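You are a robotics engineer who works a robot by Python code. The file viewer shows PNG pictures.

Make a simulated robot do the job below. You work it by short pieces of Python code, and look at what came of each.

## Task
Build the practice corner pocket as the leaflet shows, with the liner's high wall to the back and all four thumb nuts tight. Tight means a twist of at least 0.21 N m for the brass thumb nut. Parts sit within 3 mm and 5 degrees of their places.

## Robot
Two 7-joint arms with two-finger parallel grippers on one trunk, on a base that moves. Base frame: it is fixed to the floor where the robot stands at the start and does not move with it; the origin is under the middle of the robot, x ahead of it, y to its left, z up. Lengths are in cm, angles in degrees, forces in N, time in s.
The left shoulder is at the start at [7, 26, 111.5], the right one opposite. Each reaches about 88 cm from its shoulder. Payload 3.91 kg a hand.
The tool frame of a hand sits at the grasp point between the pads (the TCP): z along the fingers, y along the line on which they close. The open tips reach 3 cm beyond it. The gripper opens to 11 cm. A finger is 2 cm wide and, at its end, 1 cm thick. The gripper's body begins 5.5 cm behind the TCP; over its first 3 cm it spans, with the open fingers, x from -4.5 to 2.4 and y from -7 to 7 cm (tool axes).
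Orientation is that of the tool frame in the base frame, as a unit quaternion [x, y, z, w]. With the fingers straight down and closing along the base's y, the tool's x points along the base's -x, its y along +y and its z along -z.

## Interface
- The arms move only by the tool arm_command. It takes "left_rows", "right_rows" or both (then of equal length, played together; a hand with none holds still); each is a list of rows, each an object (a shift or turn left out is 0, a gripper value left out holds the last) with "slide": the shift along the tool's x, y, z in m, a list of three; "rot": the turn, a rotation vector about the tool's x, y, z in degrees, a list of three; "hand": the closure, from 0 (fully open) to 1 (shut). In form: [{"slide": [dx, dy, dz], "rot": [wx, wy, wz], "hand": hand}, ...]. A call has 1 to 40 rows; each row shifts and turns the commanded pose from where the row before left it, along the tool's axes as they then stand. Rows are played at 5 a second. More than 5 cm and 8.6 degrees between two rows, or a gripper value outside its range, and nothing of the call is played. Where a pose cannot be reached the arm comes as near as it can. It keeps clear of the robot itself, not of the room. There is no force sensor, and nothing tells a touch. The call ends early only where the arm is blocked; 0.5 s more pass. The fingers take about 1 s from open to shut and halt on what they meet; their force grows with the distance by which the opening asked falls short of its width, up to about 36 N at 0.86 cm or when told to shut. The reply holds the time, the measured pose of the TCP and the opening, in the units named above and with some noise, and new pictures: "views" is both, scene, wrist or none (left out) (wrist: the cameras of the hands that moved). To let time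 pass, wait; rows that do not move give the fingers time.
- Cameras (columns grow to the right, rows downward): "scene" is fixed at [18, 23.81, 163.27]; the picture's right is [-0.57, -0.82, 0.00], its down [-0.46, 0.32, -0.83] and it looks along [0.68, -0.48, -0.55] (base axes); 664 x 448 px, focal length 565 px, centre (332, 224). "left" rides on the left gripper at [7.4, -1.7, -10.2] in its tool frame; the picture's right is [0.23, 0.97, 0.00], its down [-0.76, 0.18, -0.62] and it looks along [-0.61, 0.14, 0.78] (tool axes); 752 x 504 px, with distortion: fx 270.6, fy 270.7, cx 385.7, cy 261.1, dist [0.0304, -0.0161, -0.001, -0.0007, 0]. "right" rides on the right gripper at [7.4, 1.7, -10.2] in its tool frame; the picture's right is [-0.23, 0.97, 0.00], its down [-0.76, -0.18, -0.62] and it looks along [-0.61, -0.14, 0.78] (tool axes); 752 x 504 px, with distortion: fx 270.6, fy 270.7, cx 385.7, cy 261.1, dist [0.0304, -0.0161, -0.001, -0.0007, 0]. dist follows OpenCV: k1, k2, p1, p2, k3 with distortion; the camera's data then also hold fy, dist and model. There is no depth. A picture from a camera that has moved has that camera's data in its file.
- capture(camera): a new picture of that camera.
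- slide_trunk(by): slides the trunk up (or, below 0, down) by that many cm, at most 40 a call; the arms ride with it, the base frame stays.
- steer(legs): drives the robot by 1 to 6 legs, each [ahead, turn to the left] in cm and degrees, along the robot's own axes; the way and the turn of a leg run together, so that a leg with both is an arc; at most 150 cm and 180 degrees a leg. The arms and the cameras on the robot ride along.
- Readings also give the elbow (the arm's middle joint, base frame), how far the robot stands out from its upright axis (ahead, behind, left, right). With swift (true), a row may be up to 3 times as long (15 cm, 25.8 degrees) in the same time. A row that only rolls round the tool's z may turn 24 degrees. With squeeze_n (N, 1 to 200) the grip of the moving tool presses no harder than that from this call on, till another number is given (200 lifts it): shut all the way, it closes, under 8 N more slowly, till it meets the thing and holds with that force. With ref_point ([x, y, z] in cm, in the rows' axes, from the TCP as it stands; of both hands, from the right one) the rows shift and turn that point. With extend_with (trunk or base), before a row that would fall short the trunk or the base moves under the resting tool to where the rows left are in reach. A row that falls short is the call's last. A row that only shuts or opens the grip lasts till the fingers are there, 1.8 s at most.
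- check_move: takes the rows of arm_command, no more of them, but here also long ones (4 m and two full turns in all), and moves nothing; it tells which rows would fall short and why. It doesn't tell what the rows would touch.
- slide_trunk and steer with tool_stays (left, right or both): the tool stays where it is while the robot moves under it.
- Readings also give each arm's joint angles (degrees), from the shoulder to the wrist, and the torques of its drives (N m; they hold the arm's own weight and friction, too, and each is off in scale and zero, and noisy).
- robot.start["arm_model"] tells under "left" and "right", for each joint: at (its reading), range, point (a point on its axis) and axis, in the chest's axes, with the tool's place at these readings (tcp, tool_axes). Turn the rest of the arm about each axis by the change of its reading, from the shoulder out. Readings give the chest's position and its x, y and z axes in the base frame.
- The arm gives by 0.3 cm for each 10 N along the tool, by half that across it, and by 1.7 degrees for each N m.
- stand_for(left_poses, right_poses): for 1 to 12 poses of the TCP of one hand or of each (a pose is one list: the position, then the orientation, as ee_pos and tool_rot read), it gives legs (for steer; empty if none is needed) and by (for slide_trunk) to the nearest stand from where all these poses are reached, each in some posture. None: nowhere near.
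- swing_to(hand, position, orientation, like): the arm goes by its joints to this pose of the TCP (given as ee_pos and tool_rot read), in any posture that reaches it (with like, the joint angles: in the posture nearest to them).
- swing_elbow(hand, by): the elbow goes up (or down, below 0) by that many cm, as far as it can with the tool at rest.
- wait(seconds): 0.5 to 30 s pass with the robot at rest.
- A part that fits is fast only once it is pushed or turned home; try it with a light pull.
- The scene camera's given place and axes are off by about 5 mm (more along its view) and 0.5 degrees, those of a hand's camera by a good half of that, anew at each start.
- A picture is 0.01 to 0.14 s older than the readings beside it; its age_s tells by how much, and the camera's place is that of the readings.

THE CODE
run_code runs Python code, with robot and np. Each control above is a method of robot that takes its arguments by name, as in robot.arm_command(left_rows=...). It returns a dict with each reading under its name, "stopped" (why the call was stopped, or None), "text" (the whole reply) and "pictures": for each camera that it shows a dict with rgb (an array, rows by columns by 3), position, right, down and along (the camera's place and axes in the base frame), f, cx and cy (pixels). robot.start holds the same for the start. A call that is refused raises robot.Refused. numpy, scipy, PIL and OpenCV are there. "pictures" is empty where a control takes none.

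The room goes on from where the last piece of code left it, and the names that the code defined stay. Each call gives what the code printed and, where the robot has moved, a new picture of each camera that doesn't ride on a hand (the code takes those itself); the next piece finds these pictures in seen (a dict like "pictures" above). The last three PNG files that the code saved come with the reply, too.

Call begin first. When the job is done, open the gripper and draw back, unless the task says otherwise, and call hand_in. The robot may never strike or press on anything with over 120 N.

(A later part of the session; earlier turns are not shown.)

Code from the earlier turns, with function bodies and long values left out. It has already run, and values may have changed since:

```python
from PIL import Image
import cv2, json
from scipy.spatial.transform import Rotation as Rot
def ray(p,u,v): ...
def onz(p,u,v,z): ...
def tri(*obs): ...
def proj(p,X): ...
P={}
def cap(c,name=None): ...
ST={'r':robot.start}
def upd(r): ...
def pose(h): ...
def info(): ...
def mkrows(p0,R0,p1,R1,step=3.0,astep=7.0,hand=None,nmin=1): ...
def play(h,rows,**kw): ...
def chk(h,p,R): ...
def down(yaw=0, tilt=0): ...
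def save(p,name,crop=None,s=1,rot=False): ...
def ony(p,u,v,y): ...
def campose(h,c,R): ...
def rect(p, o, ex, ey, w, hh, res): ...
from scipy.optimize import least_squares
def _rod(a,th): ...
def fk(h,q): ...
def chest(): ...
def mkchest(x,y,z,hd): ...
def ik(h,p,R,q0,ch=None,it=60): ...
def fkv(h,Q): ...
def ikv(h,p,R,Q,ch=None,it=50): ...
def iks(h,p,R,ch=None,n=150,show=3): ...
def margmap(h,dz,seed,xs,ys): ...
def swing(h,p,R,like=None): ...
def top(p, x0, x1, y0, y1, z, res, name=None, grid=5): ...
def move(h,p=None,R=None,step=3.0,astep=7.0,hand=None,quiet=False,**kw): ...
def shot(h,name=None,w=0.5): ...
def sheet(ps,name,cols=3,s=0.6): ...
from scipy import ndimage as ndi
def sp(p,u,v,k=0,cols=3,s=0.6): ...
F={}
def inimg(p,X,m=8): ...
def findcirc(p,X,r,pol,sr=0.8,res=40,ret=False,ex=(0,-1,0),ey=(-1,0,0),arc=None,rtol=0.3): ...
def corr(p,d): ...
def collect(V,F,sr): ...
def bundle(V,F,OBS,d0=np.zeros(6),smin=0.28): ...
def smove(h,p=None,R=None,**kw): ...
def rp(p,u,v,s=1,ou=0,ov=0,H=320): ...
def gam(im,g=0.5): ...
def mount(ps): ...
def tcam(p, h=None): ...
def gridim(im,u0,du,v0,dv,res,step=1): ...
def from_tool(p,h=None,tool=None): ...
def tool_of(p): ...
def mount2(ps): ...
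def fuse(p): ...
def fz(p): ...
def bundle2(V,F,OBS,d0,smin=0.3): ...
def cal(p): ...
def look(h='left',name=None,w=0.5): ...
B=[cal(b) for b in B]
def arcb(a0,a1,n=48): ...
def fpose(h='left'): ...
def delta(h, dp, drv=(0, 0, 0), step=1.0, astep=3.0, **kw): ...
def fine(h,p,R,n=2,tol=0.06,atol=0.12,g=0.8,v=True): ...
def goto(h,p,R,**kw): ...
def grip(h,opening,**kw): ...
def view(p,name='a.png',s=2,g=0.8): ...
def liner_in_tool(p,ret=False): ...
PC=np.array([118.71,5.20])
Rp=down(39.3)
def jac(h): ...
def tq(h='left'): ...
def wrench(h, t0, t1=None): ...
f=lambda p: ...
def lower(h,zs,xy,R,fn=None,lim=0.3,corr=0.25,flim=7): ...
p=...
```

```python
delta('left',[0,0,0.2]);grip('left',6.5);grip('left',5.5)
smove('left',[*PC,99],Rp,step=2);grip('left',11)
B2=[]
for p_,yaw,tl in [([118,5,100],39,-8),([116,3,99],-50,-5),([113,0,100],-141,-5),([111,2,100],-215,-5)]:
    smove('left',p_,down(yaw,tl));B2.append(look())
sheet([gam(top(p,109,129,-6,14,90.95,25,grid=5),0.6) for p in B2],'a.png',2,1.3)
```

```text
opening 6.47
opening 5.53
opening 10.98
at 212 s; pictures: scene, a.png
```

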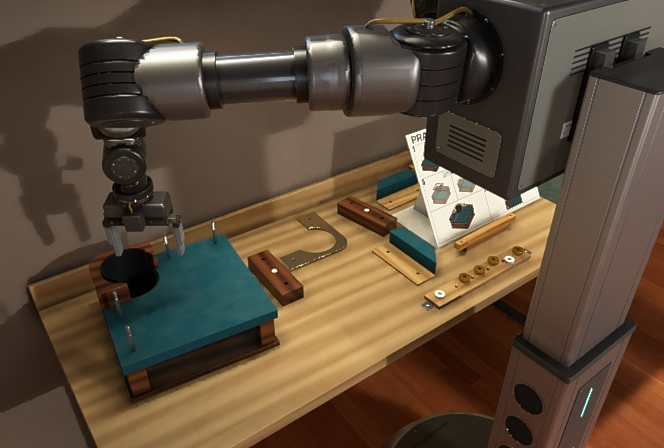

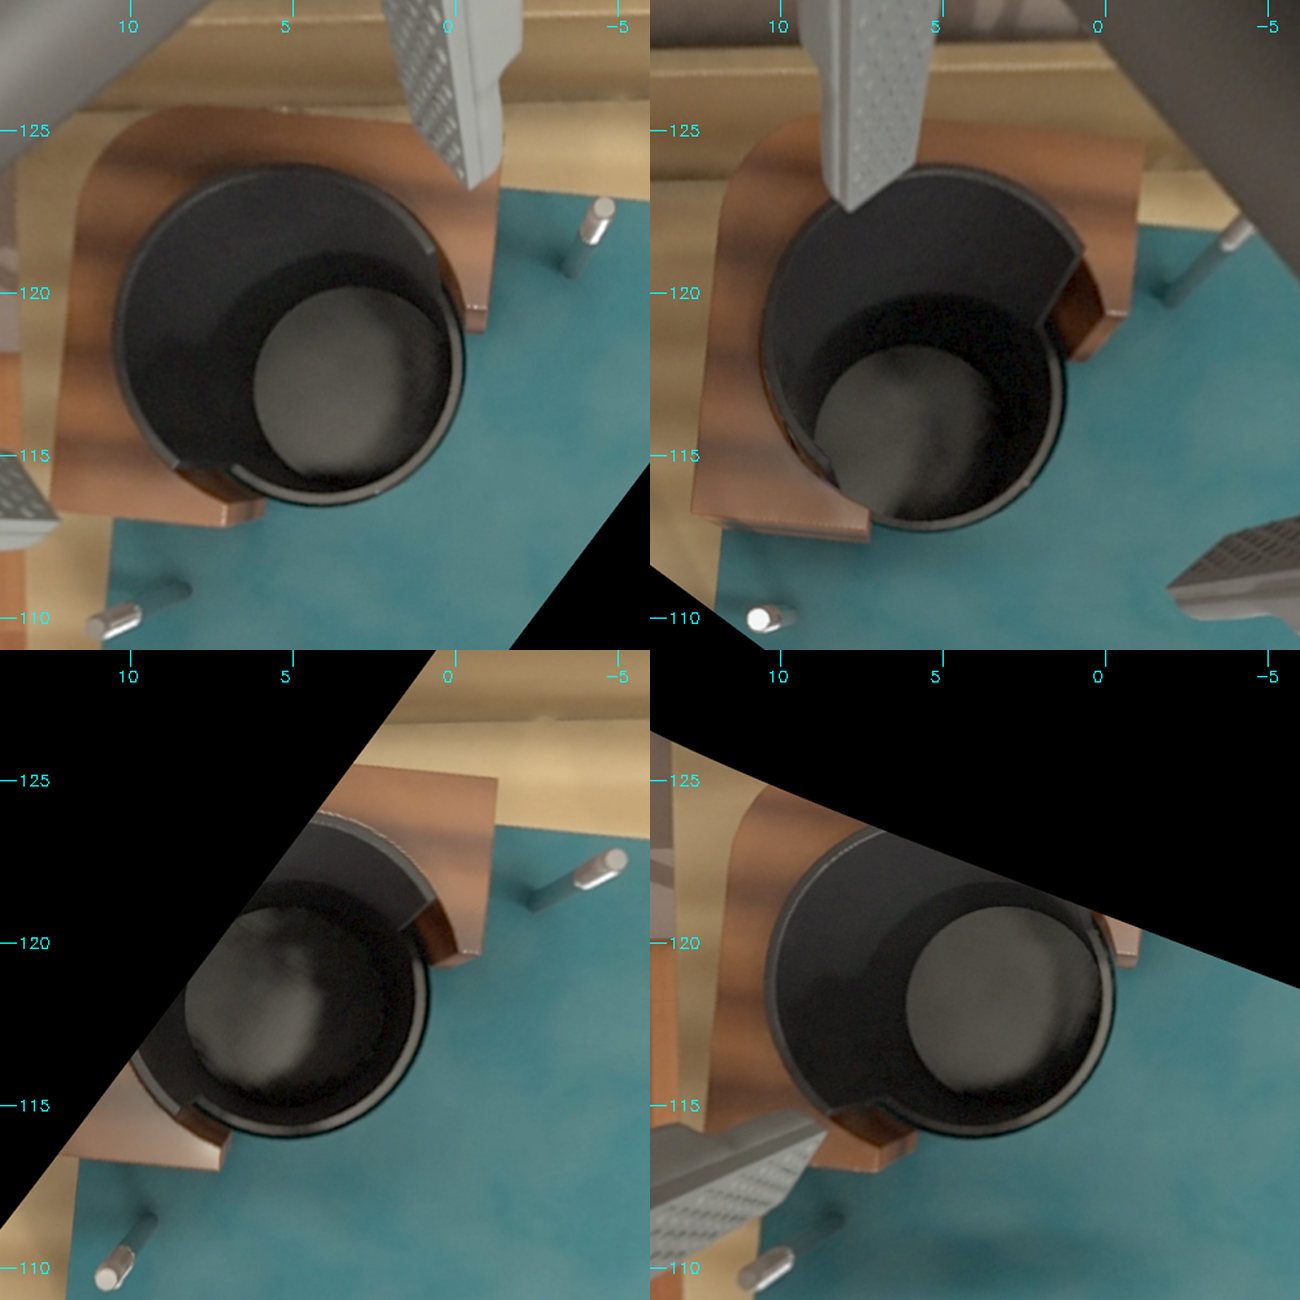

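```python
SP={'S1':np.array([121.15,-15.5,91.8]),'S2':np.array([122.25,-4.45,91.8]),'S3':np.array([110.0,10.45,91.8]),'S4':np.array([98.9,11.6,91.8])}
def tiles(views,pts,w=1.0,res=55,name='a.png',r=None,g=0.9):
    rows=[]
    for k,X in pts.items():
        row=[]
        for p in views:
            im=rect(p,X+[w,w,0],[0,-1,0],[-1,0,0],2*w,2*w,res).copy() if inimg(p,X) else np.zeros((int(2*w*res),)*2+(3,),np.uint8)
            c=int((w*res-.5)*16)
            if r: cv2.circle(im,(c,c),int(r*res*16),(0,255,0),1,cv2.LINE_AA,4)
            row.append(im)
        rows.append(np.hstack(row))
    Image.fromarray(gam(np.vstack(rows),g)).save(name)
SV=B+B2+[P['lin3']]
tiles(SV,SP,w=1.0,res=65,r=0.4)
```

```text
at 212 s; pictures: a.png
```

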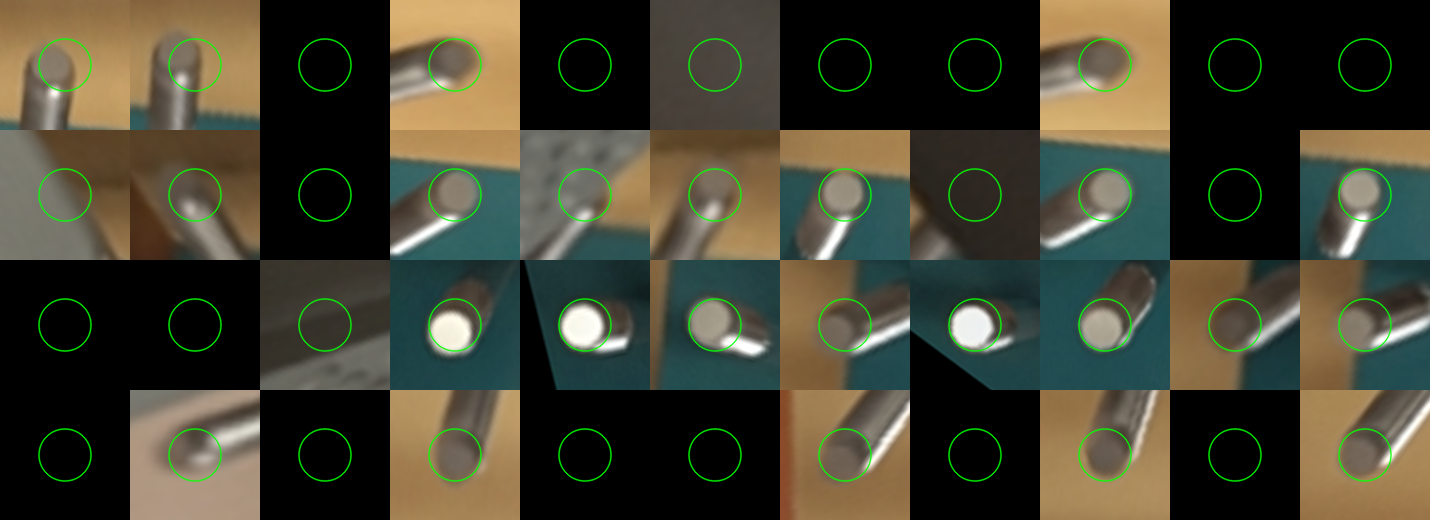

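```python
smove('left',[108,-20,108],down(-150))
smove('right',[103,-82,118],down(-40));info()
def drive(x,y,hd):
    c,C=chest();h0=np.degrees(np.arctan2(C[1,0],C[0,0]));d=np.array([x,y])-c[:2];L=np.linalg.norm(d);legs=[]
    wrap=lambda a:(a+180)%360-180
    if L>1.0:
        a=wrap(np.degrees(np.arctan2(d[1],d[0]))-h0)
        if abs(a)>90: a=wrap(a+180);L=-L
        legs=[[0,float(a)],[float(L),0]];h0+=a
    legs.append([0,float(wrap(hd-h0))]);print('legs',legs)
    r=upd(robot.steer(legs=legs));info();return r
for nm,ch in [('a',mkchest(66,-50,134,-25))]:
  for k,p_,yaw in [('S1',[121,-15.5,93],-100),('S4',[99,11.6,93],-100),('S3',[110,10.5,93],-100),('c1',[100,-58,79],-180),('rB',[120,-59.5,79],-180),('rA',[112,-25,79],-180),('pl',[118,-42,79],-100)]:
    print(k);iks('left',p_,down(yaw),ch,n=60,show=1)
```

```text
left [107.79 -19.82 108.04] [0.967, 0.255, 0.0, -0.003] open 10.98 q [99.9, 47.9, -114.1, 120.1, -72.4, -2.5, 7.7] elb [97.33, -0.41, 142.06]
right [103.33 -82.36 117.92] [0.341, 0.94, 0.002, 0.001] open 11.01 q [125.3, 45.1, -125.6, 140.8, -65.7, 8.3, -138.0] elb [98.34, -103.6, 153.5]
t 216.0 base [65.16, -54.52, 2.3] chest [65.11, -54.02, 138.45] out [52.3, 28.4, 59.7, 59.0] stopped None
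S1
    [ 91.  13. 125. 105.  56.  -8.  79.] marg 22 elbow [121. -35. 133.]
S4
    [-14. 107. -89. 100.  13.   6.  17.] marg 40 elbow [101.   3. 142.]
S3
    [ 31. 103. -92.  90. -29.  11.   8.] marg 44 elbow [ 96.   6. 139.]
c1
    [  64.    7. -118.   96.  -62.  -29.   24.] marg 22 elbow [114. -42. 116.]
rB
    [  68.   10. -114.   63.  -56.   -7.  -10.] marg 28 elbow [116. -41. 119.]
rA
    [  50.   63. -102.  105.  -46.  -28.  -32.] marg 38 elbow [110.  -6. 121.]
pl
    [  65.   37. -112.   90.  -53.  -20.   66.] marg 31 elbow [118. -23. 120.]
at 216 s; pictures: scene
```

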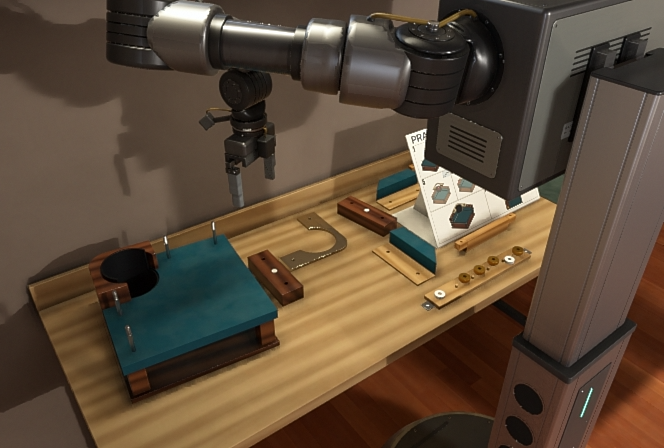

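```python
def turn(hd):
    c,C=chest();h0=np.degrees(np.arctan2(C[1,0],C[0,0]))
    r=upd(robot.steer(legs=[[0,float(hd-h0)]]));info();return r
turn(-22);upd(robot.slide_trunk(by=-4))
C1=[]
for p_,yaw,tl in [([110,-46,98],-170,0),([108,-54,90],-185,5),([102,-52,92],-110,0),([98,-56,92],-60,0),([103,-54,96],-230,-5)]:
    smove('left',p_,down(yaw,tl));C1.append(look());print(C1[-1]['q'])
sheet([b['rgb'][:320][::-1,::-1] for b in C1],'a.png',2,1.0)
```

```text
left [118.   -40.95 108.03] [0.999, 0.043, 0.0, -0.003] open 10.98 q [99.9, 47.9, -114.0, 120.1, -72.5, -2.5, 7.7] elb [116.7, -18.94, 141.94]
right [ 88.06 -95.85 117.82] [0.537, 0.844, 0.002, 0.003] open 11.01 q [125.4, 45.3, -125.6, 140.9, -65.7, 8.2, -137.7] elb [74.43, -113.2, 153.32]
t 218.1 base [65.11, -53.92, -22.2] chest [65.16, -54.06, 138.38] out [52.3, 28.4, 59.7, 59.2] stopped None
[89.3, 37.0, -114.2, 127.4, -70.2, -14.9, 30.0]
[79.1, 22.7, -115.1, 110.1, -64.1, -14.5, 12.7]
[79.8, 19.6, -117.3, 126.6, -70.4, -25.6, 107.3]
[79.2, 8.1, -117.6, 125.7, -71.9, -25.2, 168.7]
[88.3, 16.9, -120.2, 130.7, -65.8, -26.0, -8.3]
at 235 s; pictures: scene, a.png
```

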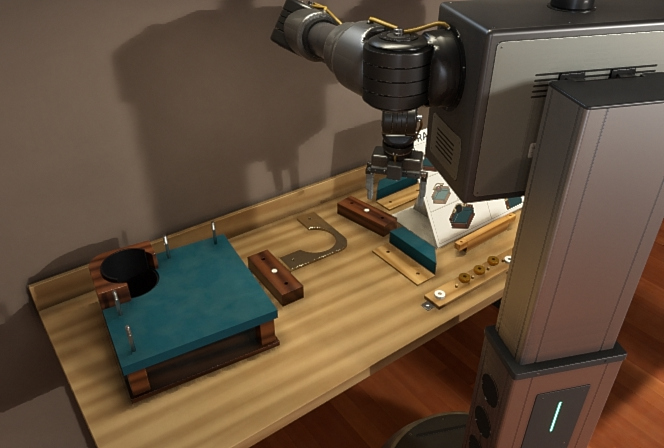

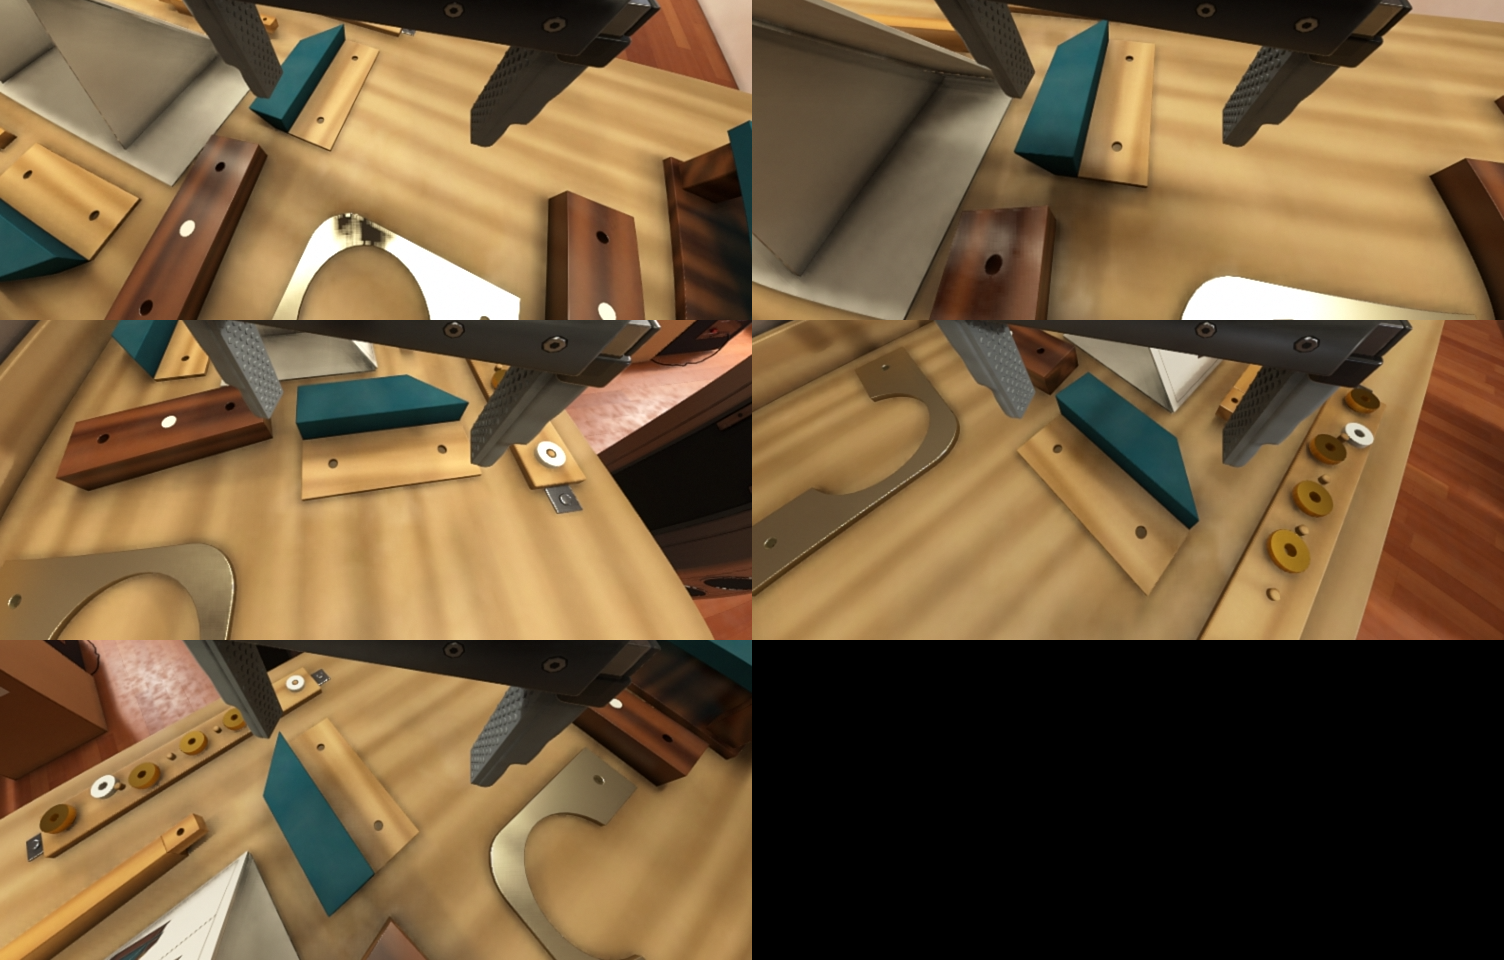

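```python
def meas(views,X,r,pol,sr=0.4,smin=0.28,it=2,v=True,rtol=0.1,fixz=None):
    X=np.array(X,float)
    for k in range(it):
        obs=[];rs=[]
        for p in views:
            if inimg(p,X):
                C,rr,s=findcirc(p,X,r,pol,sr=sr,rtol=rtol)
                if s>smin: obs.append((p,*proj(p,C)));rs.append(rr)
        if not obs: print('none');return X
        if fixz is not None or len(obs)<2:
            Z=np.array([onz(*o,X[2] if fixz is None else fixz) for o in obs]);X=np.median(Z,0);e=np.linalg.norm(Z-X,axis=1)
        else: X,e=tri(*obs)
        sr=min(sr,0.25)
    if v: print(X,'n',len(obs),'res',e.round(2),'r',np.round(np.median(rs),3))
    return X
for k in ['dotB','hB2','hC1','hC2','hP1']:
    print(k,F[k],end=' -> ');meas(C1,F[k],0.67 if 'dot' in k else 0.45,1 if 'dot' in k else -1)
print([ (tool_of(p)[0]-p['raw']['tool'][0]).round(2) for p in C1])
g=lambda i,u,v:rp(C1[i],u,v,1,752*(i%2),320*(i//2))
print('nose sq',tri(g(0,250,109),g(1,1015,151),g(3,1088,373),g(4,329,916)))
print('back top sq',tri(g(2,297,386),g(3,1057,395)))
print('nose mitre',tri(g(1,1061,58),g(2,408,375),g(3,1178,437),g(4,264,796)))
print('tip',tri(g(0,343,25),g(1,1106,20),g(2,468,404),g(3,1198,520),g(4,280,733)))
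print('flange out sq',tri(g(0,331,149),g(1,1147,185),g(2,303,498),g(3,1018,451),g(4,419,833)))
print('flange out mitre',tri(g(0,379,48),g(1,1155,43),g(2,481,475),g(3,1148,594),g(4,327,718)))
im=rect(C1[1],[108.2,-64,82],[0,1,0],[0,0,-1],14,7,90)
Image.fromarray(gridim(gam(im,0.6),-64,1,82,-1,90)).save('a.png')
```

```text
dotB [120.291 -59.415  79.562] -> [120.411 -59.499  79.474] n 2 res [0.07 0.07] r 0.666
hB2 [114.916 -60.609  79.437] -> [114.937 -60.537  79.494] n 4 res [0.08 0.07 0.08 0.05] r 0.405
hC1 [105.155 -54.706  76.449] -> [105.193 -54.651  76.479] n 5 res [0.1  0.04 0.1  0.04 0.09] r 0.449
hC2 [ 94.28  -54.811  76.686] -> [ 94.185 -54.891  76.436] n 5 res [0.11 0.03 0.11 0.04 0.1 ] r 0.433
hP1 [115.837 -32.855  76.683] -> none
[array([ 0.06, -0.2 ,  0.12]), array([-0.03,  0.04, -0.15]), array([-0.17, -0.15,  0.07]), array([-0.06, -0.06,  0.15]), array([-0.16, -0.06,  0.11])]
nose sq (array([108.29 , -62.059,  79.401]), array([0.169, 0.162, 0.048, 0.032]))
back top sq (array([106.318, -57.271,  84.381]), array([1.279, 1.279]))
nose mitre (array([ 96.508, -62.576,  78.685]), array([0.849, 0.521, 0.436, 0.281]))
tip (array([ 91.334, -58.011,  79.534]), array([0.056, 0.122, 0.122, 0.032, 0.178]))
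flange out sq (array([108.029, -51.725,  76.316]), array([0.118, 0.073, 0.183, 0.103, 0.216]))
flange out mitre (array([ 91.181, -52.073,  76.538]), array([0.074, 0.043, 0.063, 0.134, 0.138]))
at 235 s; pictures: a.png
```

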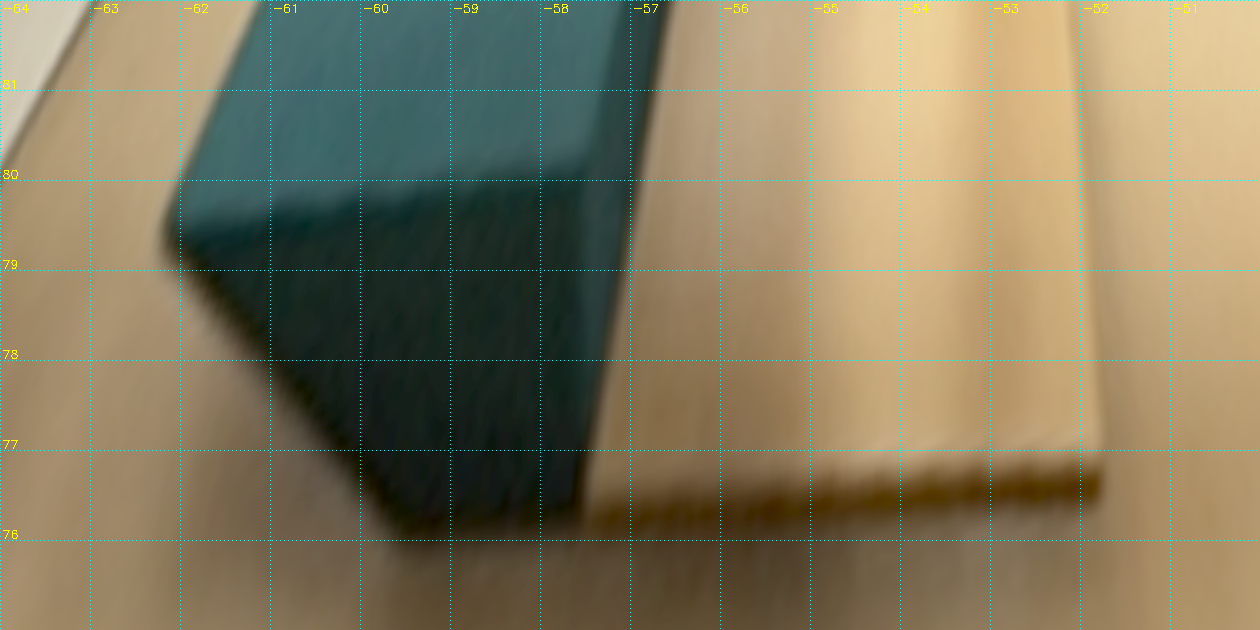

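```python
smove('left',[108,-36,103],down(-240))
SV=[]
def over(X,yaw,h=8,off=(4.5,-1.5),tilt=0):
    R=down(yaw,tilt);return np.array(X)-R.apply([off[0],off[1],h]),R
for k,yaw,hh,off in [('S1',-275.7,6,(5.5,-5)),('S2',-275.7,7,(4,0)),('S3',-275.7,7,(4,0)),('S4',-230,7,(4,0)),('S4',-185.7,6,(5.5,-3)),('S3',-185.7,6,(5.5,-5)),('S2',-140,6,(5,2)),('S1',-140,6,(4,0)),('S1',-50,7,(3,2)),('S2',-50,7,(3,-1)),('S3',-50,7,(4,0)),('S4',-50,7,(4,0))]:
    t,R=over(SP[k],yaw,hh,off)
    try: smove('left',t,R)
    except RuntimeError as e: print(k,yaw,e);continue
    SV.append(look());print(k,yaw,SV[-1]['q'])
tiles(SV,SP,w=0.9,res=65,r=0.3)
```

```text
S1 -275.7 [98.9, 91.6, -121.0, 104.6, -68.5, -6.1, -150.9]
S2 -275.7 [96.6, 86.6, -117.8, 77.6, -69.2, 4.8, -171.6]
S3 -275.7 left hand would fall short: row 1, 2, 3, 4 (row 1: joint 3, 7 at its end (1 is at the shoulder); short by 3.4 cm and 0.0 degrees; another posture of the arm reaches the last pose; with extend_with the robot looks for a place from which the rows are in reach)
S4 -230 [81.9, 122.6, -110.4, 86.0, -63.2, 6.0, -153.9]
S4 -185.7 [91.3, 131.2, -113.4, 101.1, -68.1, -5.3, -104.0]
S3 -185.7 [89.4, 115.3, -112.1, 97.7, -67.7, -2.5, -91.3]
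S2 -140 [92.6, 92.7, -114.5, 99.1, -68.4, -3.8, -22.1]
S1 -140 [90.3, 81.0, -112.9, 110.8, -68.2, -7.8, 0.9]
S1 -50 [89.4, 76.3, -110.6, 104.2, -69.5, -5.1, 89.4]
S2 -50 [87.9, 81.4, -108.9, 79.8, -69.3, 3.4, 61.5]
S3 -50 [87.6, 102.8, -108.6, 82.4, -69.4, 3.3, 42.3]
S4 -50 [87.7, 118.7, -111.1, 95.5, -66.7, -1.4, 39.1]
at 264 s; pictures: scene, a.png
```

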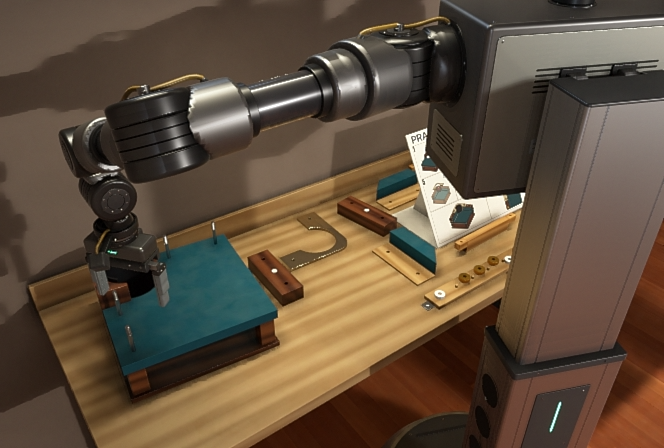

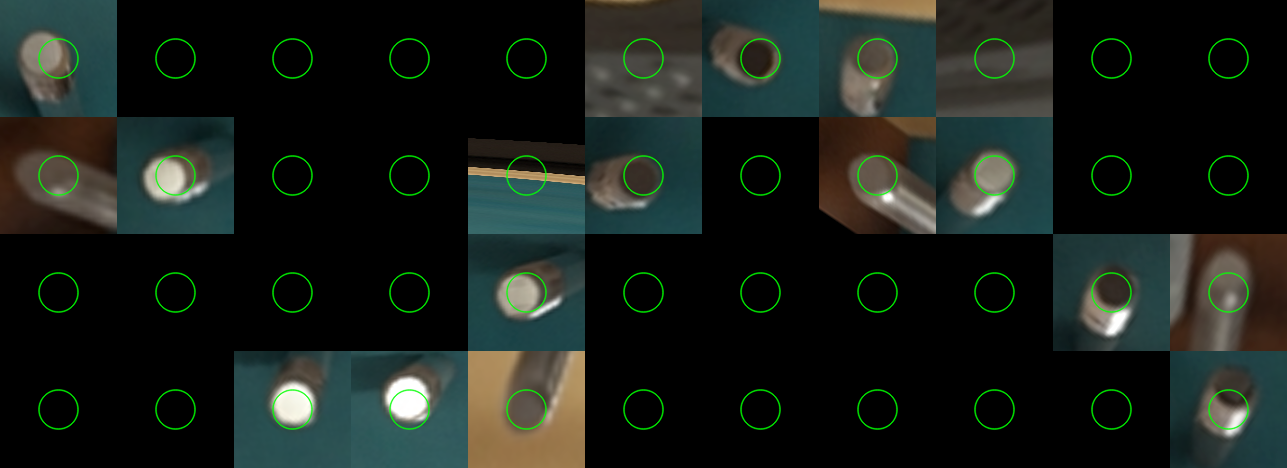

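```python
TH=-5.6
def Rz(a): return Rot.from_euler('z',a,degrees=True)
def bpt(u,v,z): return np.array([*PC,0])+Rz(TH).apply([u,v,z])
SP={'S1':bpt(4.43,-20.2,91.8),'S2':bpt(4.43,-9.2,91.8),'S3':bpt(-9.2,4.43,91.8),'S4':bpt(-20.2,4.43,91.8)};print(SP)
smove('left',[112,-10,102],down(-120));smove('left',[108,-42,100],down(-179))
grip('left',7.0)
Rg=down(-178.95);G=np.array([100.28,-59.87])
goto('left',[*G,86],Rg);p=look(name='c1a');view(p,'a.png')
meas([p],F['hC1'],0.45,-1)
```

```text
{'S1': array([121.148, -15.336,  91.8  ]), 'S2': array([122.221,  -4.388,  91.8  ]), 'S3': array([109.986,  10.507,  91.8  ]), 'S4': array([99.039, 11.58 , 91.8  ])}
move err [-0.14 -0.63 -0.37] 0.44 []
opening 6.97
at [100.15  -59.952  85.947] err [-0.13  -0.082 -0.053] ang [-0.108 -0.166  0.491]
[104.97  -54.666  76.449] n 1 res [0.] r 0.469
at 275 s; pictures: scene, a.png
```

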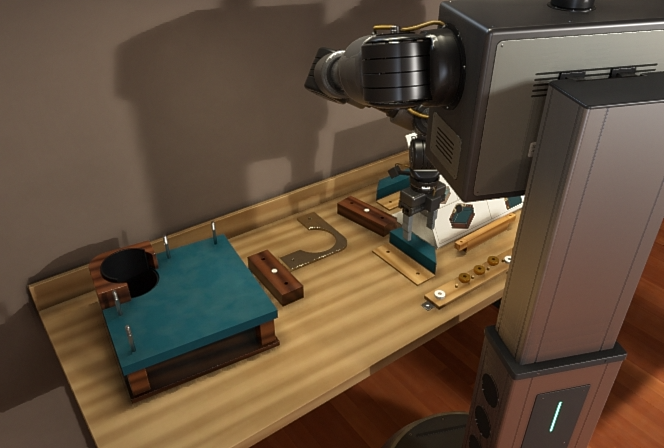

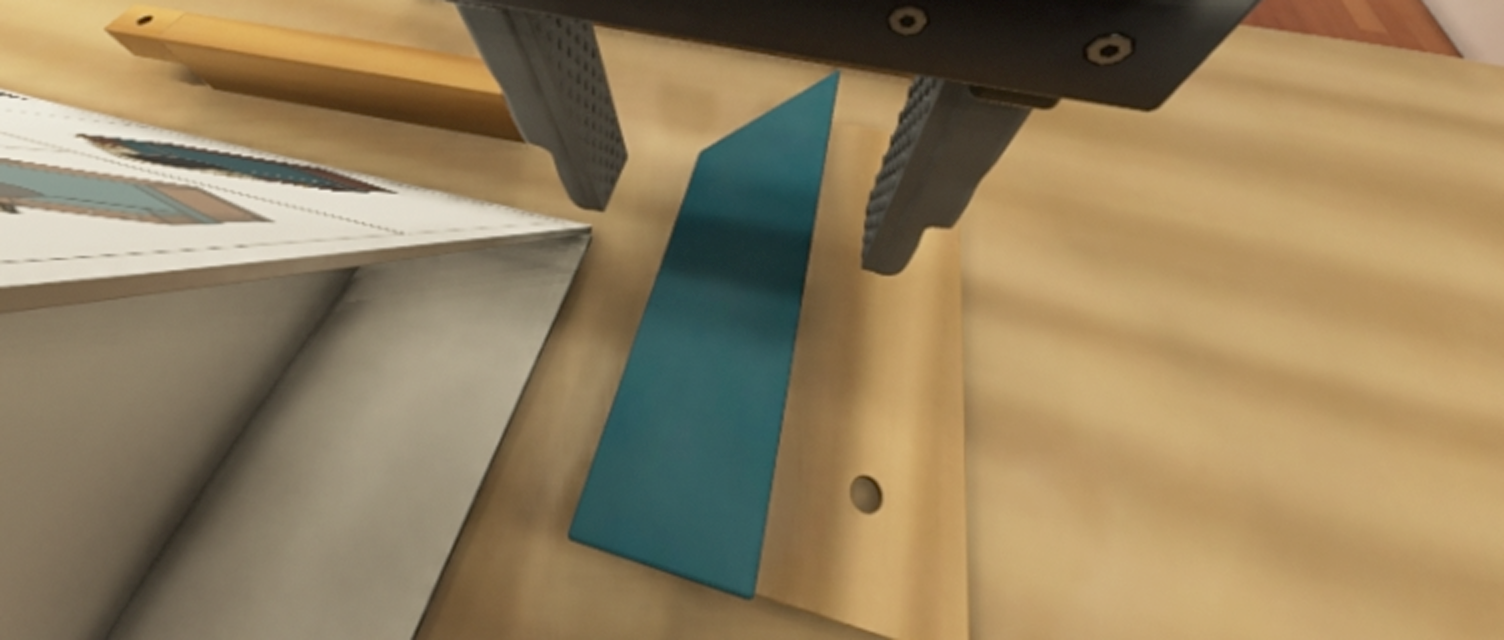

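```python
def edge(q,A,Bp,z,n=25,w=0.35,res=40,pol=0):
    # straight edge near A-B (2D, in q's frame) on the plane z: returns point, angle(deg), rms
    A=np.array(A,float);Bp=np.array(Bp,float);L=np.linalg.norm(Bp-A);d=(Bp-A)/L;nn=np.array([-d[1],d[0]])
    im=rect(q,[*(A-w*nn),z],[*nn,0],[*d,0],2*w,L,res).astype(float);im=ndi.gaussian_filter(np.log(im+15),(4,1.2,0))
    g=np.gradient(im,axis=1);g=np.linalg.norm(g,axis=2) if pol==0 else pol*g.sum(2)
    rows=np.linspace(4,g.shape[0]-5,n).astype(int);ss=[];oo=[]
    for r_ in rows:
        j=g[r_,2:-2].argmax()+2;a,b,c=g[r_,j-1:j+2];j=j+0.5*(a-c)/(a-2*b+c-1e-12)
        ss.append((r_+.5)/res);oo.append((j+.5)/res-w)
    ss=np.array(ss);oo=np.array(oo);o=least_squares(lambda x:x[0]+x[1]*(ss-L/2)-oo,[np.median(oo),0],loss='cauchy',f_scale=0.02)
    return (A+Bp)/2+o.x[0]*nn,np.degrees(np.arctan2(d[1],d[0])+np.arctan(o.x[1])),np.median(np.abs(o.fun))
def obs():
    p=look(w=0);q=tcam(p);C=findcirc(q,[4.8,-5.2,9.45],0.45,-1,sr=0.6,rtol=0.1)[0];e=edge(q,[-1,-2.3],[7.5,-2.3],5.95,w=0.5)
    t,R=p['tool'];return C[:2],round(e[1],2),round(e[2],3),t,np.degrees((R*Rg.inv()).as_rotvec()).round(2)
print(obs())
for d in [.2]*4+[-.2]*7+[.2]*3:
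    upd(robot.arm_command(left_rows=[{'rot':[0,0,d]}]));print('rz',d,*obs())
for d in [.06]*4+[-.06]*7+[.06]*3:
    upd(robot.arm_command(left_rows=[{'slide':[d/100,0,0]}]));print('x',d,*obs())
```

```text
(array([ 4.948, -5.161]), np.float64(0.22), np.float64(0.002), array([100.141, -59.949,  85.937]), array([-0.11, -0.17,  0.49]))
rz 0.2 [ 4.909 -5.185] -0.17 0.002 [100.305 -59.968  86.123] [-0.09 -0.31  0.03]
rz 0.2 [ 4.915 -5.204] -0.27 0.003 [100.299 -59.97   86.133] [-0.09 -0.3  -0.05]
rz 0.2 [ 4.912 -5.211] -0.28 0.003 [100.299 -59.98   86.133] [-0.09 -0.3  -0.05]
rz 0.2 [ 4.801 -5.208] -0.73 0.002 [100.285 -59.934  86.03 ] [-0.03 -0.24 -0.58]
rz -0.2 [ 4.866 -5.136] -0.77 0.003 [100.26  -59.832  86.03 ] [-0.04 -0.23 -0.53]
rz -0.2 [ 4.94 -5.18] -0.33 0.003 [100.264 -60.035  86.094] [-0.02 -0.24  0.  ]
rz -0.2 [ 4.97 -5.07] -0.27 0.003 [100.199 -59.884  86.063] [-0.03 -0.21  0.03]
rz -0.2 [ 4.973 -5.058] -0.27 0.003 [100.189 -59.884  86.063] [-0.03 -0.2   0.03]
rz -0.2 [ 4.996 -5.051] 0.06 0.003 [100.171 -59.903  86.101] [-0.07 -0.22  0.39]
rz -0.2 [ 5.002 -5.039] 0.21 0.003 [100.173 -59.903  86.096] [-0.01 -0.22  0.44]
rz -0.2 [ 5.027 -5.022] 0.59 0.003 [100.22  -59.925  86.02 ] [ 0.07 -0.3   0.91]
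rz 0.2 [ 5.048 -5.004] 0.31 0.002 [100.142 -59.853  85.989] [-0.02 -0.24  0.52]
rz 0.2 [ 5.066 -5.006] 0.25 0.003 [100.148 -59.906  86.121] [ 0.05 -0.24  0.52]
rz 0.2 [ 5.07  -5.007] 0.24 0.003 [100.148 -59.906  86.131] [ 0.05 -0.24  0.52]
x 0.06 [ 4.997 -4.947] 0.24 0.003 [100.242 -59.759  86.033] [ 0.02 -0.24  0.53]
x 0.06 [ 4.994 -4.933] 0.25 0.003 [100.243 -59.749  86.033] [ 0.01 -0.24  0.53]
x 0.06 [ 4.849 -4.928] 0.24 0.002 [100.321 -59.803  86.022] [-0.   -0.21  0.5 ]
x 0.06 [ 4.764 -5.003] 0.26 0.003 [100.474 -59.71   85.993] [ 0.03 -0.2   0.53]
x -0.06 [ 4.799 -4.981] 0.25 0.003 [100.425 -59.682  85.993] [ 0.03 -0.2   0.53]
x -0.06 [ 4.85  -5.053] 0.25 0.003 [100.403 -59.944  86.088] [-0.02 -0.24  0.47]
x -0.06 [ 4.988 -5.105] 0.26 0.003 [100.202 -59.954  86.044] [-0.   -0.27  0.51]
x -0.06 [ 5.099 -5.107] 0.27 0.003 [100.137 -59.89   86.081] [-0.1  -0.23  0.57]
x -0.06 [ 5.093 -5.1  ] 0.25 0.003 [100.141 -59.875  86.055] [-0.08 -0.23  0.57]
x -0.06 [ 5.223 -5.093] 0.25 0.003 [ 99.977 -59.957  85.933] [-0.02 -0.21  0.55]
x -0.06 [ 5.221 -5.1  ] 0.27 0.003 [ 99.977 -59.967  85.933] [-0.02 -0.21  0.55]
x 0.06 [ 5.223 -5.1  ] 0.26 0.003 [ 99.977 -59.962  85.928] [-0.02 -0.2   0.55]
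x 0.06 [ 5.033 -5.092] 0.24 0.003 [100.194 -59.929  86.012] [-0.04 -0.22  0.54]
x 0.06 [ 5.023 -5.097] 0.27 0.003 [100.195 -59.939  86.011] [-0.04 -0.22  0.54]
at 286 s; pictures: scene
```

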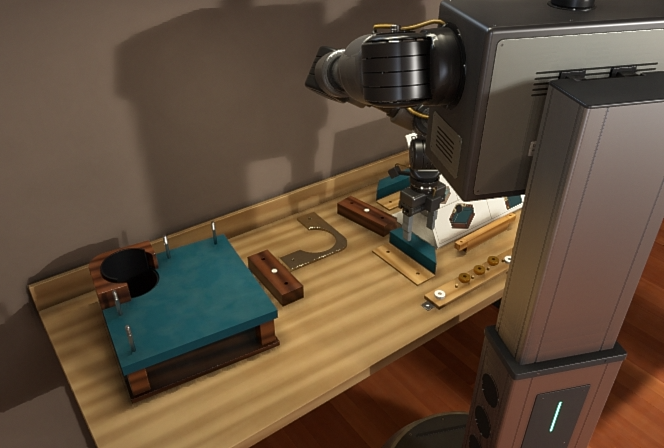

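```python
t,R=fpose();delta('left',np.array([*G,80.15])-t,[0,0.15,-0.2],step=1.0)
p=look();print(p['tool'][0],np.degrees((p['tool'][1]*Rg.inv()).as_rotvec()))
def cush(p,hz=3.65,side=-1,hx=4.9):
    q=tcam(p);C,r,s=findcirc(q,[hx,side*5.15,hz],0.45,-1,sr=0.6,rtol=0.1);e=edge(q,[-1,side*2.3],[7.0,side*2.3],hz-3.5,w=0.4);e2=edge(q,[1,side*8.0],[7.0,side*8.0],hz,w=0.4)
    return C,round(r,3),e,e2
print(cush(p))
grip('left',5.2);grip('left',0,squeeze_n=30)
p=look(name='c1g');print(cush(p));view(p,'a.png')
delta('left',[0,0,2],step=0.5)
p=look(name='c1l');print(cush(p));view(p,'b.png')
```

```text
[100.234 -59.833  80.227] [-0.317  0.159  0.02 ]
(array([ 4.956, -5.012,  3.65 ]), np.float64(0.476), (array([ 3.   , -2.063]), np.float64(-0.2240021540787955), np.float64(0.0021810348423925707)), (array([ 4.  , -7.91]), np.float64(-0.27296361772220623), np.float64(0.005409374152298585)))
opening 5.18
opening 4.67
(array([ 4.942, -5.259,  3.65 ]), np.float64(0.473), (array([ 3.   , -2.314]), np.float64(0.093012503215588), np.float64(0.004008867473024175)), (array([ 4.   , -8.168]), np.float64(-0.12961371042259062), np.float64(0.00398059162301323)))
(array([ 5.289, -4.786,  3.65 ]), np.float64(0.412), (array([ 3.   , -2.197]), np.float64(-0.17083469730305495), np.float64(0.004441444013713353)), (array([ 4.   , -7.669]), np.float64(0.06463770822576863), np.float64(0.007397080470458395)))
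at 293 s; pictures: scene, a.png, b.png
```

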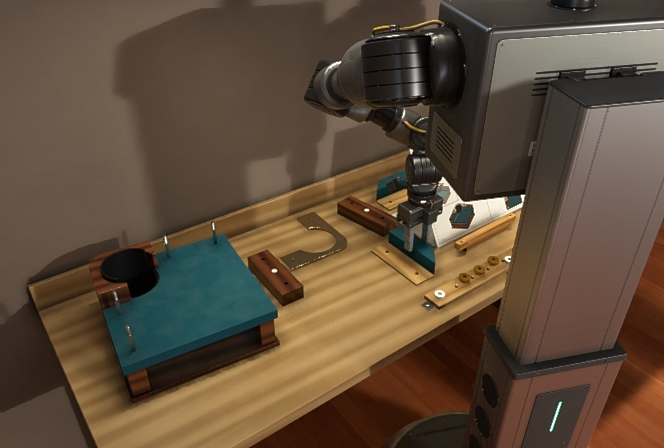

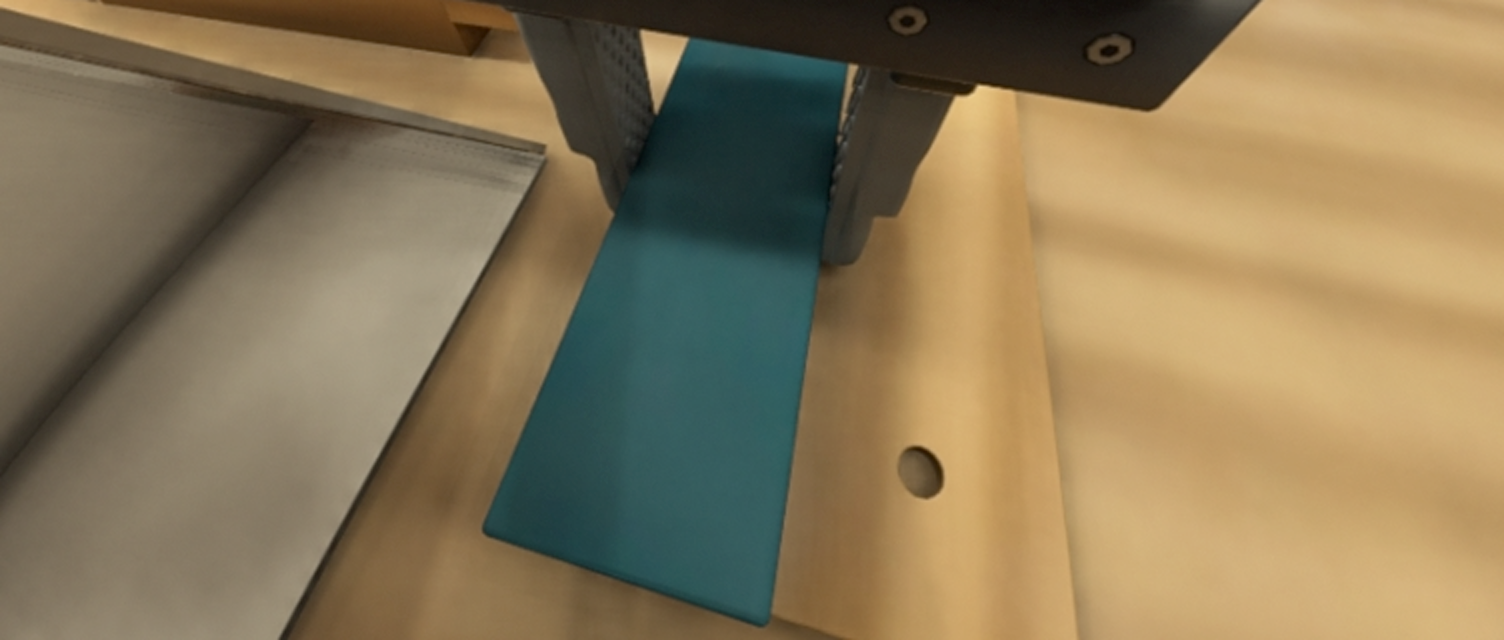

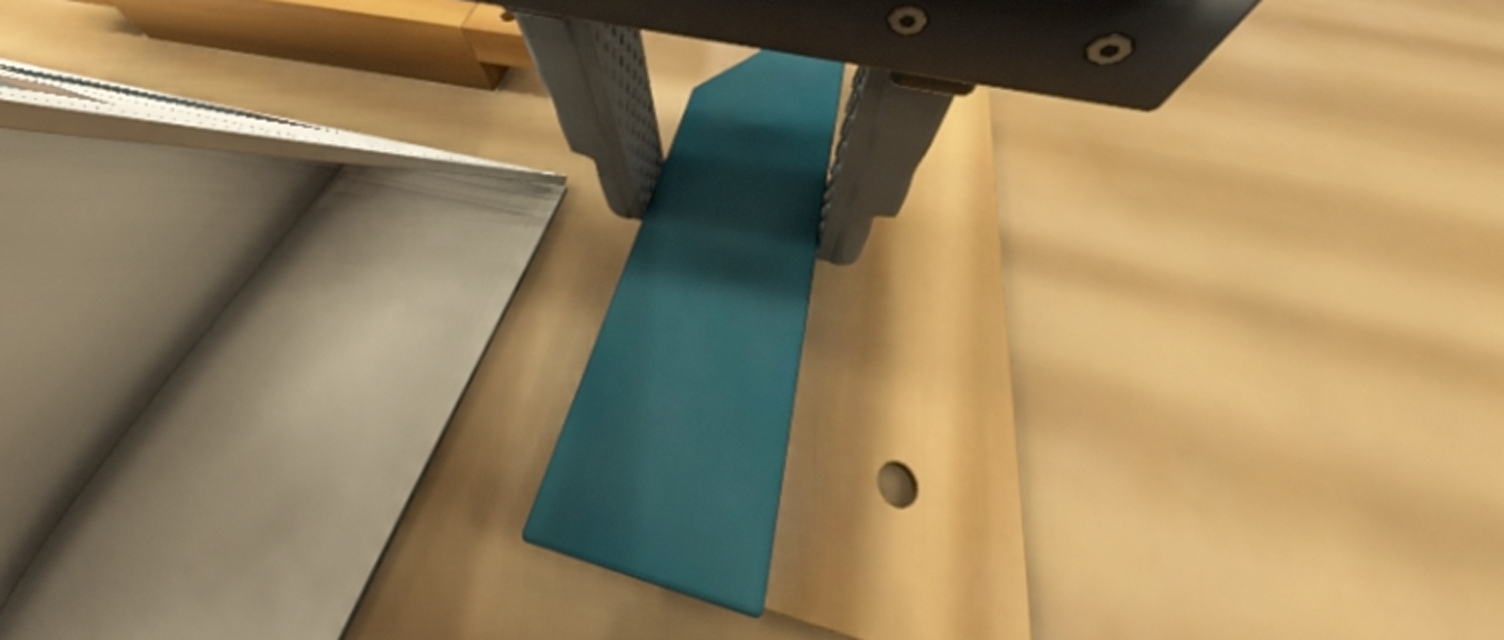

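```python
print(ST['r']['text'])
upd(robot.wait(seconds=1.5));print(ST['r']['left_opening'],tq())
a=P['c1g'];b=P['c1l']
sheet([gam(x['rgb'][150:310,300:500][::-1,::-1],0.5) for x in (a,b)],'a.png',2,3.6)
```

```text
t: 293.3
left_ee_pos: [100.39, -59.87, 82.29]
left_tool_rot: [1.0, 0.01, 0.0, 0.002]
left_opening: 4.68
left_joint angles: [68.4, 7.6, -119.7, 101.7, -61.5, -27.4, 26.2]
left_joint torques: [18.75, -1.14, 6.12, 2.43, 0.01, -0.06, -0.09]
left_elbow: [114.43, -43.87, 119.37]
right_ee_pos: [87.95, -95.76, 113.92]
right_tool_rot: [0.535, 0.845, 0.002, 0.002]
right_opening: 11.01
right_joint angles: [124.9, 45.3, -125.4, 140.8, -65.8, 7.9, -137.7]
right_joint torques: [14.7, -5.12, 5.1, -1.38, 0.24, 0.15, 0.16]
right_elbow: [74.37, -112.85, 149.37]
trunk travel left (down, up): [-85.5, 8.5]
robot x, y, heading: [65.11, -53.92, -22.2]
stands out: [49.1, 28.4, 35.2, 59.1]
chest position: [65.22, -54.1, 134.58]
chest axes: [[0.9245, -0.3811, -0.0001], [0.3811, 0.9245, 0.0002], [0.0001, -0.0002, 1.0]]
4.68 [18.49 -0.7   6.15  2.59  0.13  0.04 -0.09]
at 295 s; pictures: scene, a.png
```

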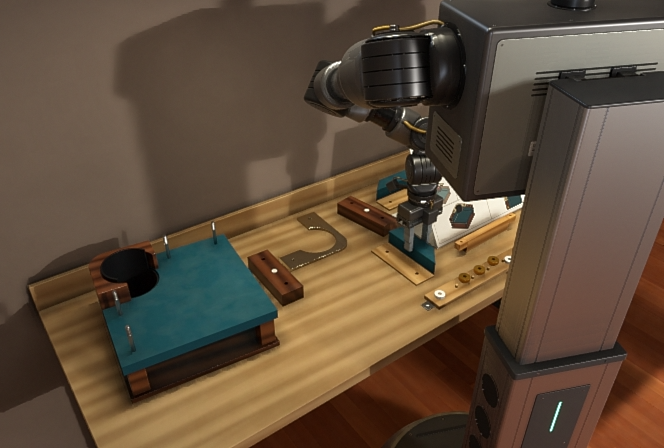

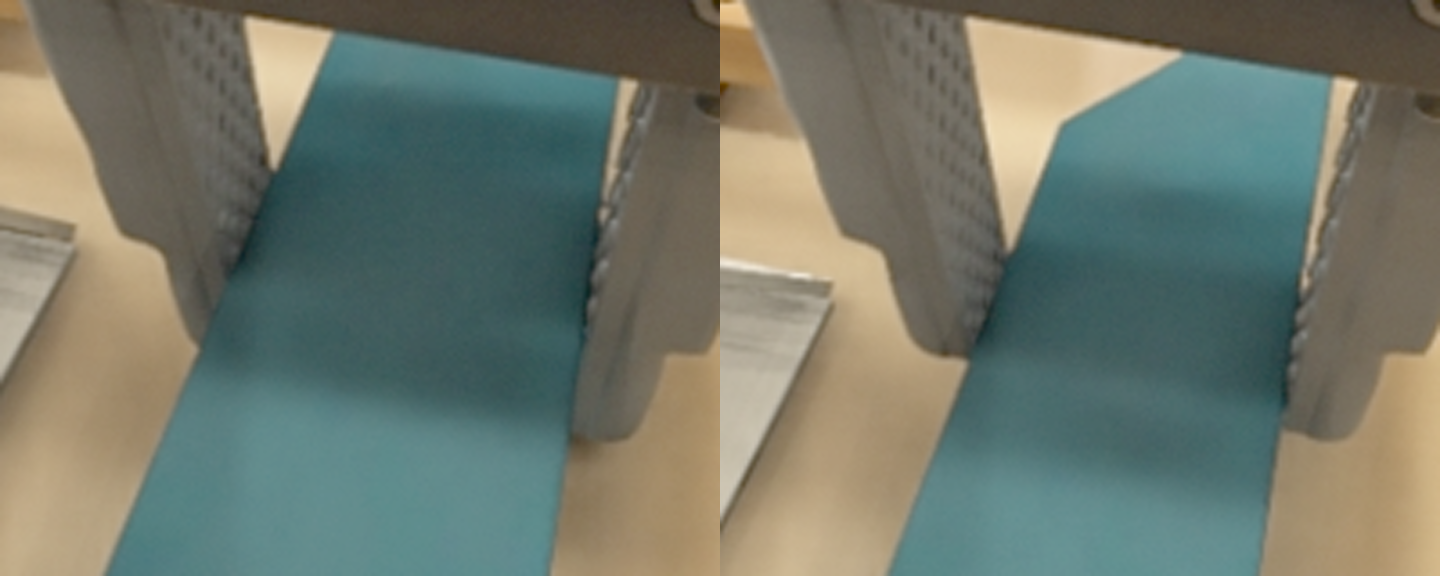

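```python
grip('left',6.5,squeeze_n=200)
t,R=fpose();delta('left',[0,0,80.15-t[2]],step=0.7)
p=look();print(p['tool'][0],cush(p))
for o in [5.2,4.7,4.3,3.9,3.0]: print(o,end=' ');grip('left',o)
p=look(name='c1g');print(cush(p));t0=tq()
delta('left',[0,0,1],step=0.5)
p=look(name='c1l');print(cush(p),p['tool'][0],wrench('left',t0));view(p,'b.png')
```

```text
opening 6.46
[100.341 -59.934  80.285] (array([ 5.019, -5.251,  3.65 ]), np.float64(0.47), (array([ 3.   , -2.323]), np.float64(-0.1088867871892426), np.float64(0.002779699455432681)), (array([ 4.   , -8.128]), np.float64(-0.14009812178207232), np.float64(0.005138614575606548)))
5.2 opening 5.14
4.7 opening 4.7
4.3 opening 4.69
3.9 opening 4.67
3.0 opening 4.67
(array([ 5.011, -5.216,  3.65 ]), np.float64(0.472), (array([ 3.   , -2.307]), np.float64(0.05224684093309898), np.float64(0.0042635223812674105)), (array([ 4.   , -8.094]), np.float64(-0.12996191420190467), np.float64(0.004397612685782107)))
(array([ 5.008, -5.226,  3.65 ]), np.float64(0.461), (array([ 3.   , -2.307]), np.float64(0.05209331958893168), np.float64(0.005345607471281185)), (array([ 4.   , -8.098]), np.float64(-0.14230270378762502), np.float64(0.004518797341700048))) [100.334 -59.768  81.194] [ 1.689 -0.983  4.495  0.171  0.589 -0.053]
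at 305 s; pictures: scene, b.png
```

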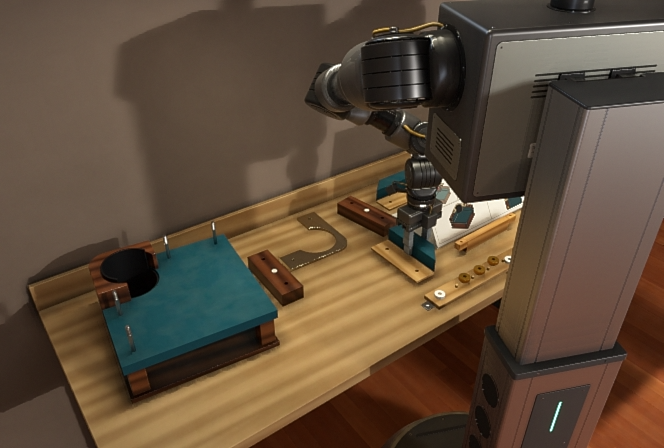

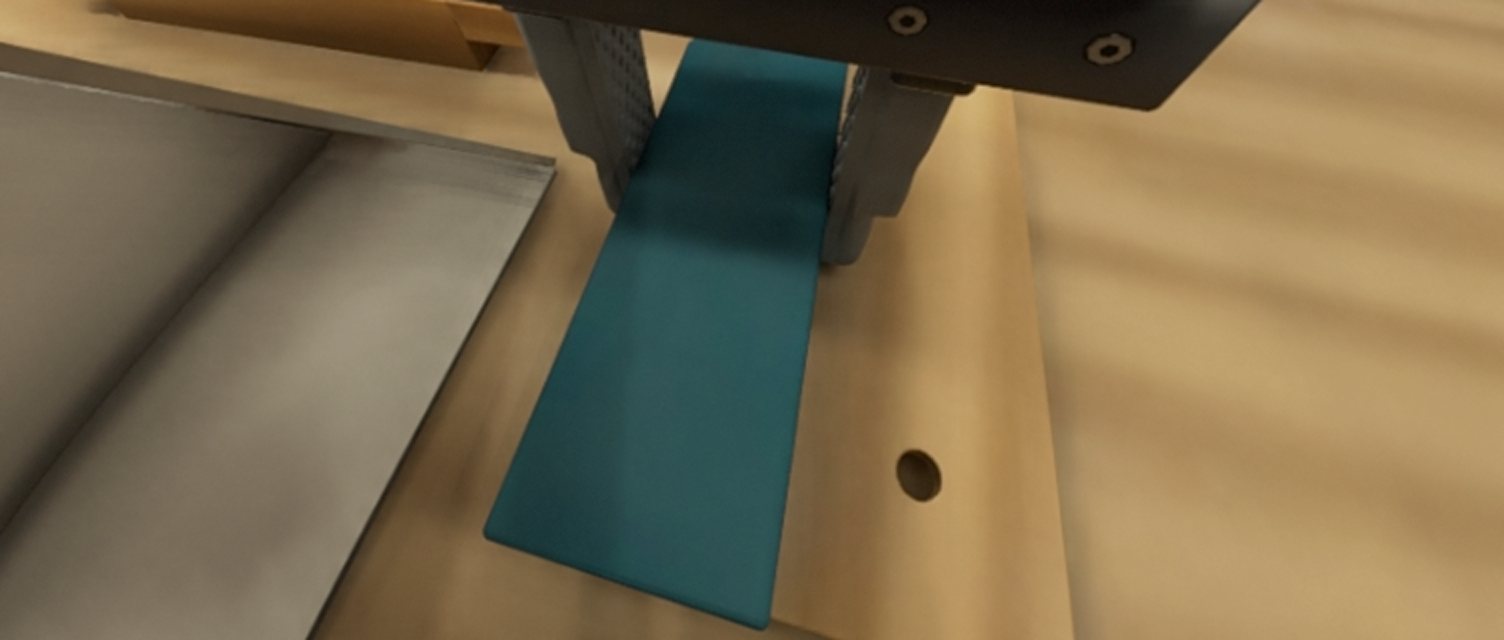

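```python
smove('left',[100.3,-59.3,90],Rg,step=2)
smove('left',[105,-42,100],down(-200),step=2.5,astep=5)
Rc=down(-275.6);hole=np.array([5.01,-5.22,4.25])
tgt=SP['S1']-Rc.apply(hole);print(tgt)
smove('left',[114,-16,100],Rc,step=2.5,astep=5)
goto('left',tgt+[0,0,1.2],Rc)
p=look(name='c1h');print(cush(p,3.72));view(p,'a.png')
q=tcam(p);Image.fromarray(gam(rect(q,[3.5,-6.7,3.72],[1,0,0],[0,1,0],3,3,150),0.7)).save('b.png')
```

```text
[116.441  -9.84   96.05 ]
at [116.488  -9.657  97.299] err [0.046 0.183 0.049] ang [-0.464 -0.152 -0.369]
(array([ 5.003, -5.242,  3.72 ]), np.float64(0.471), (array([ 3.   , -2.298]), np.float64(-0.049406765244687734), np.float64(0.004222990052379051)), (array([ 4.   , -8.128]), np.float64(-0.008864480567435709), np.float64(0.0015209282202449936)))
at 317 s; pictures: scene, a.png, b.png
```

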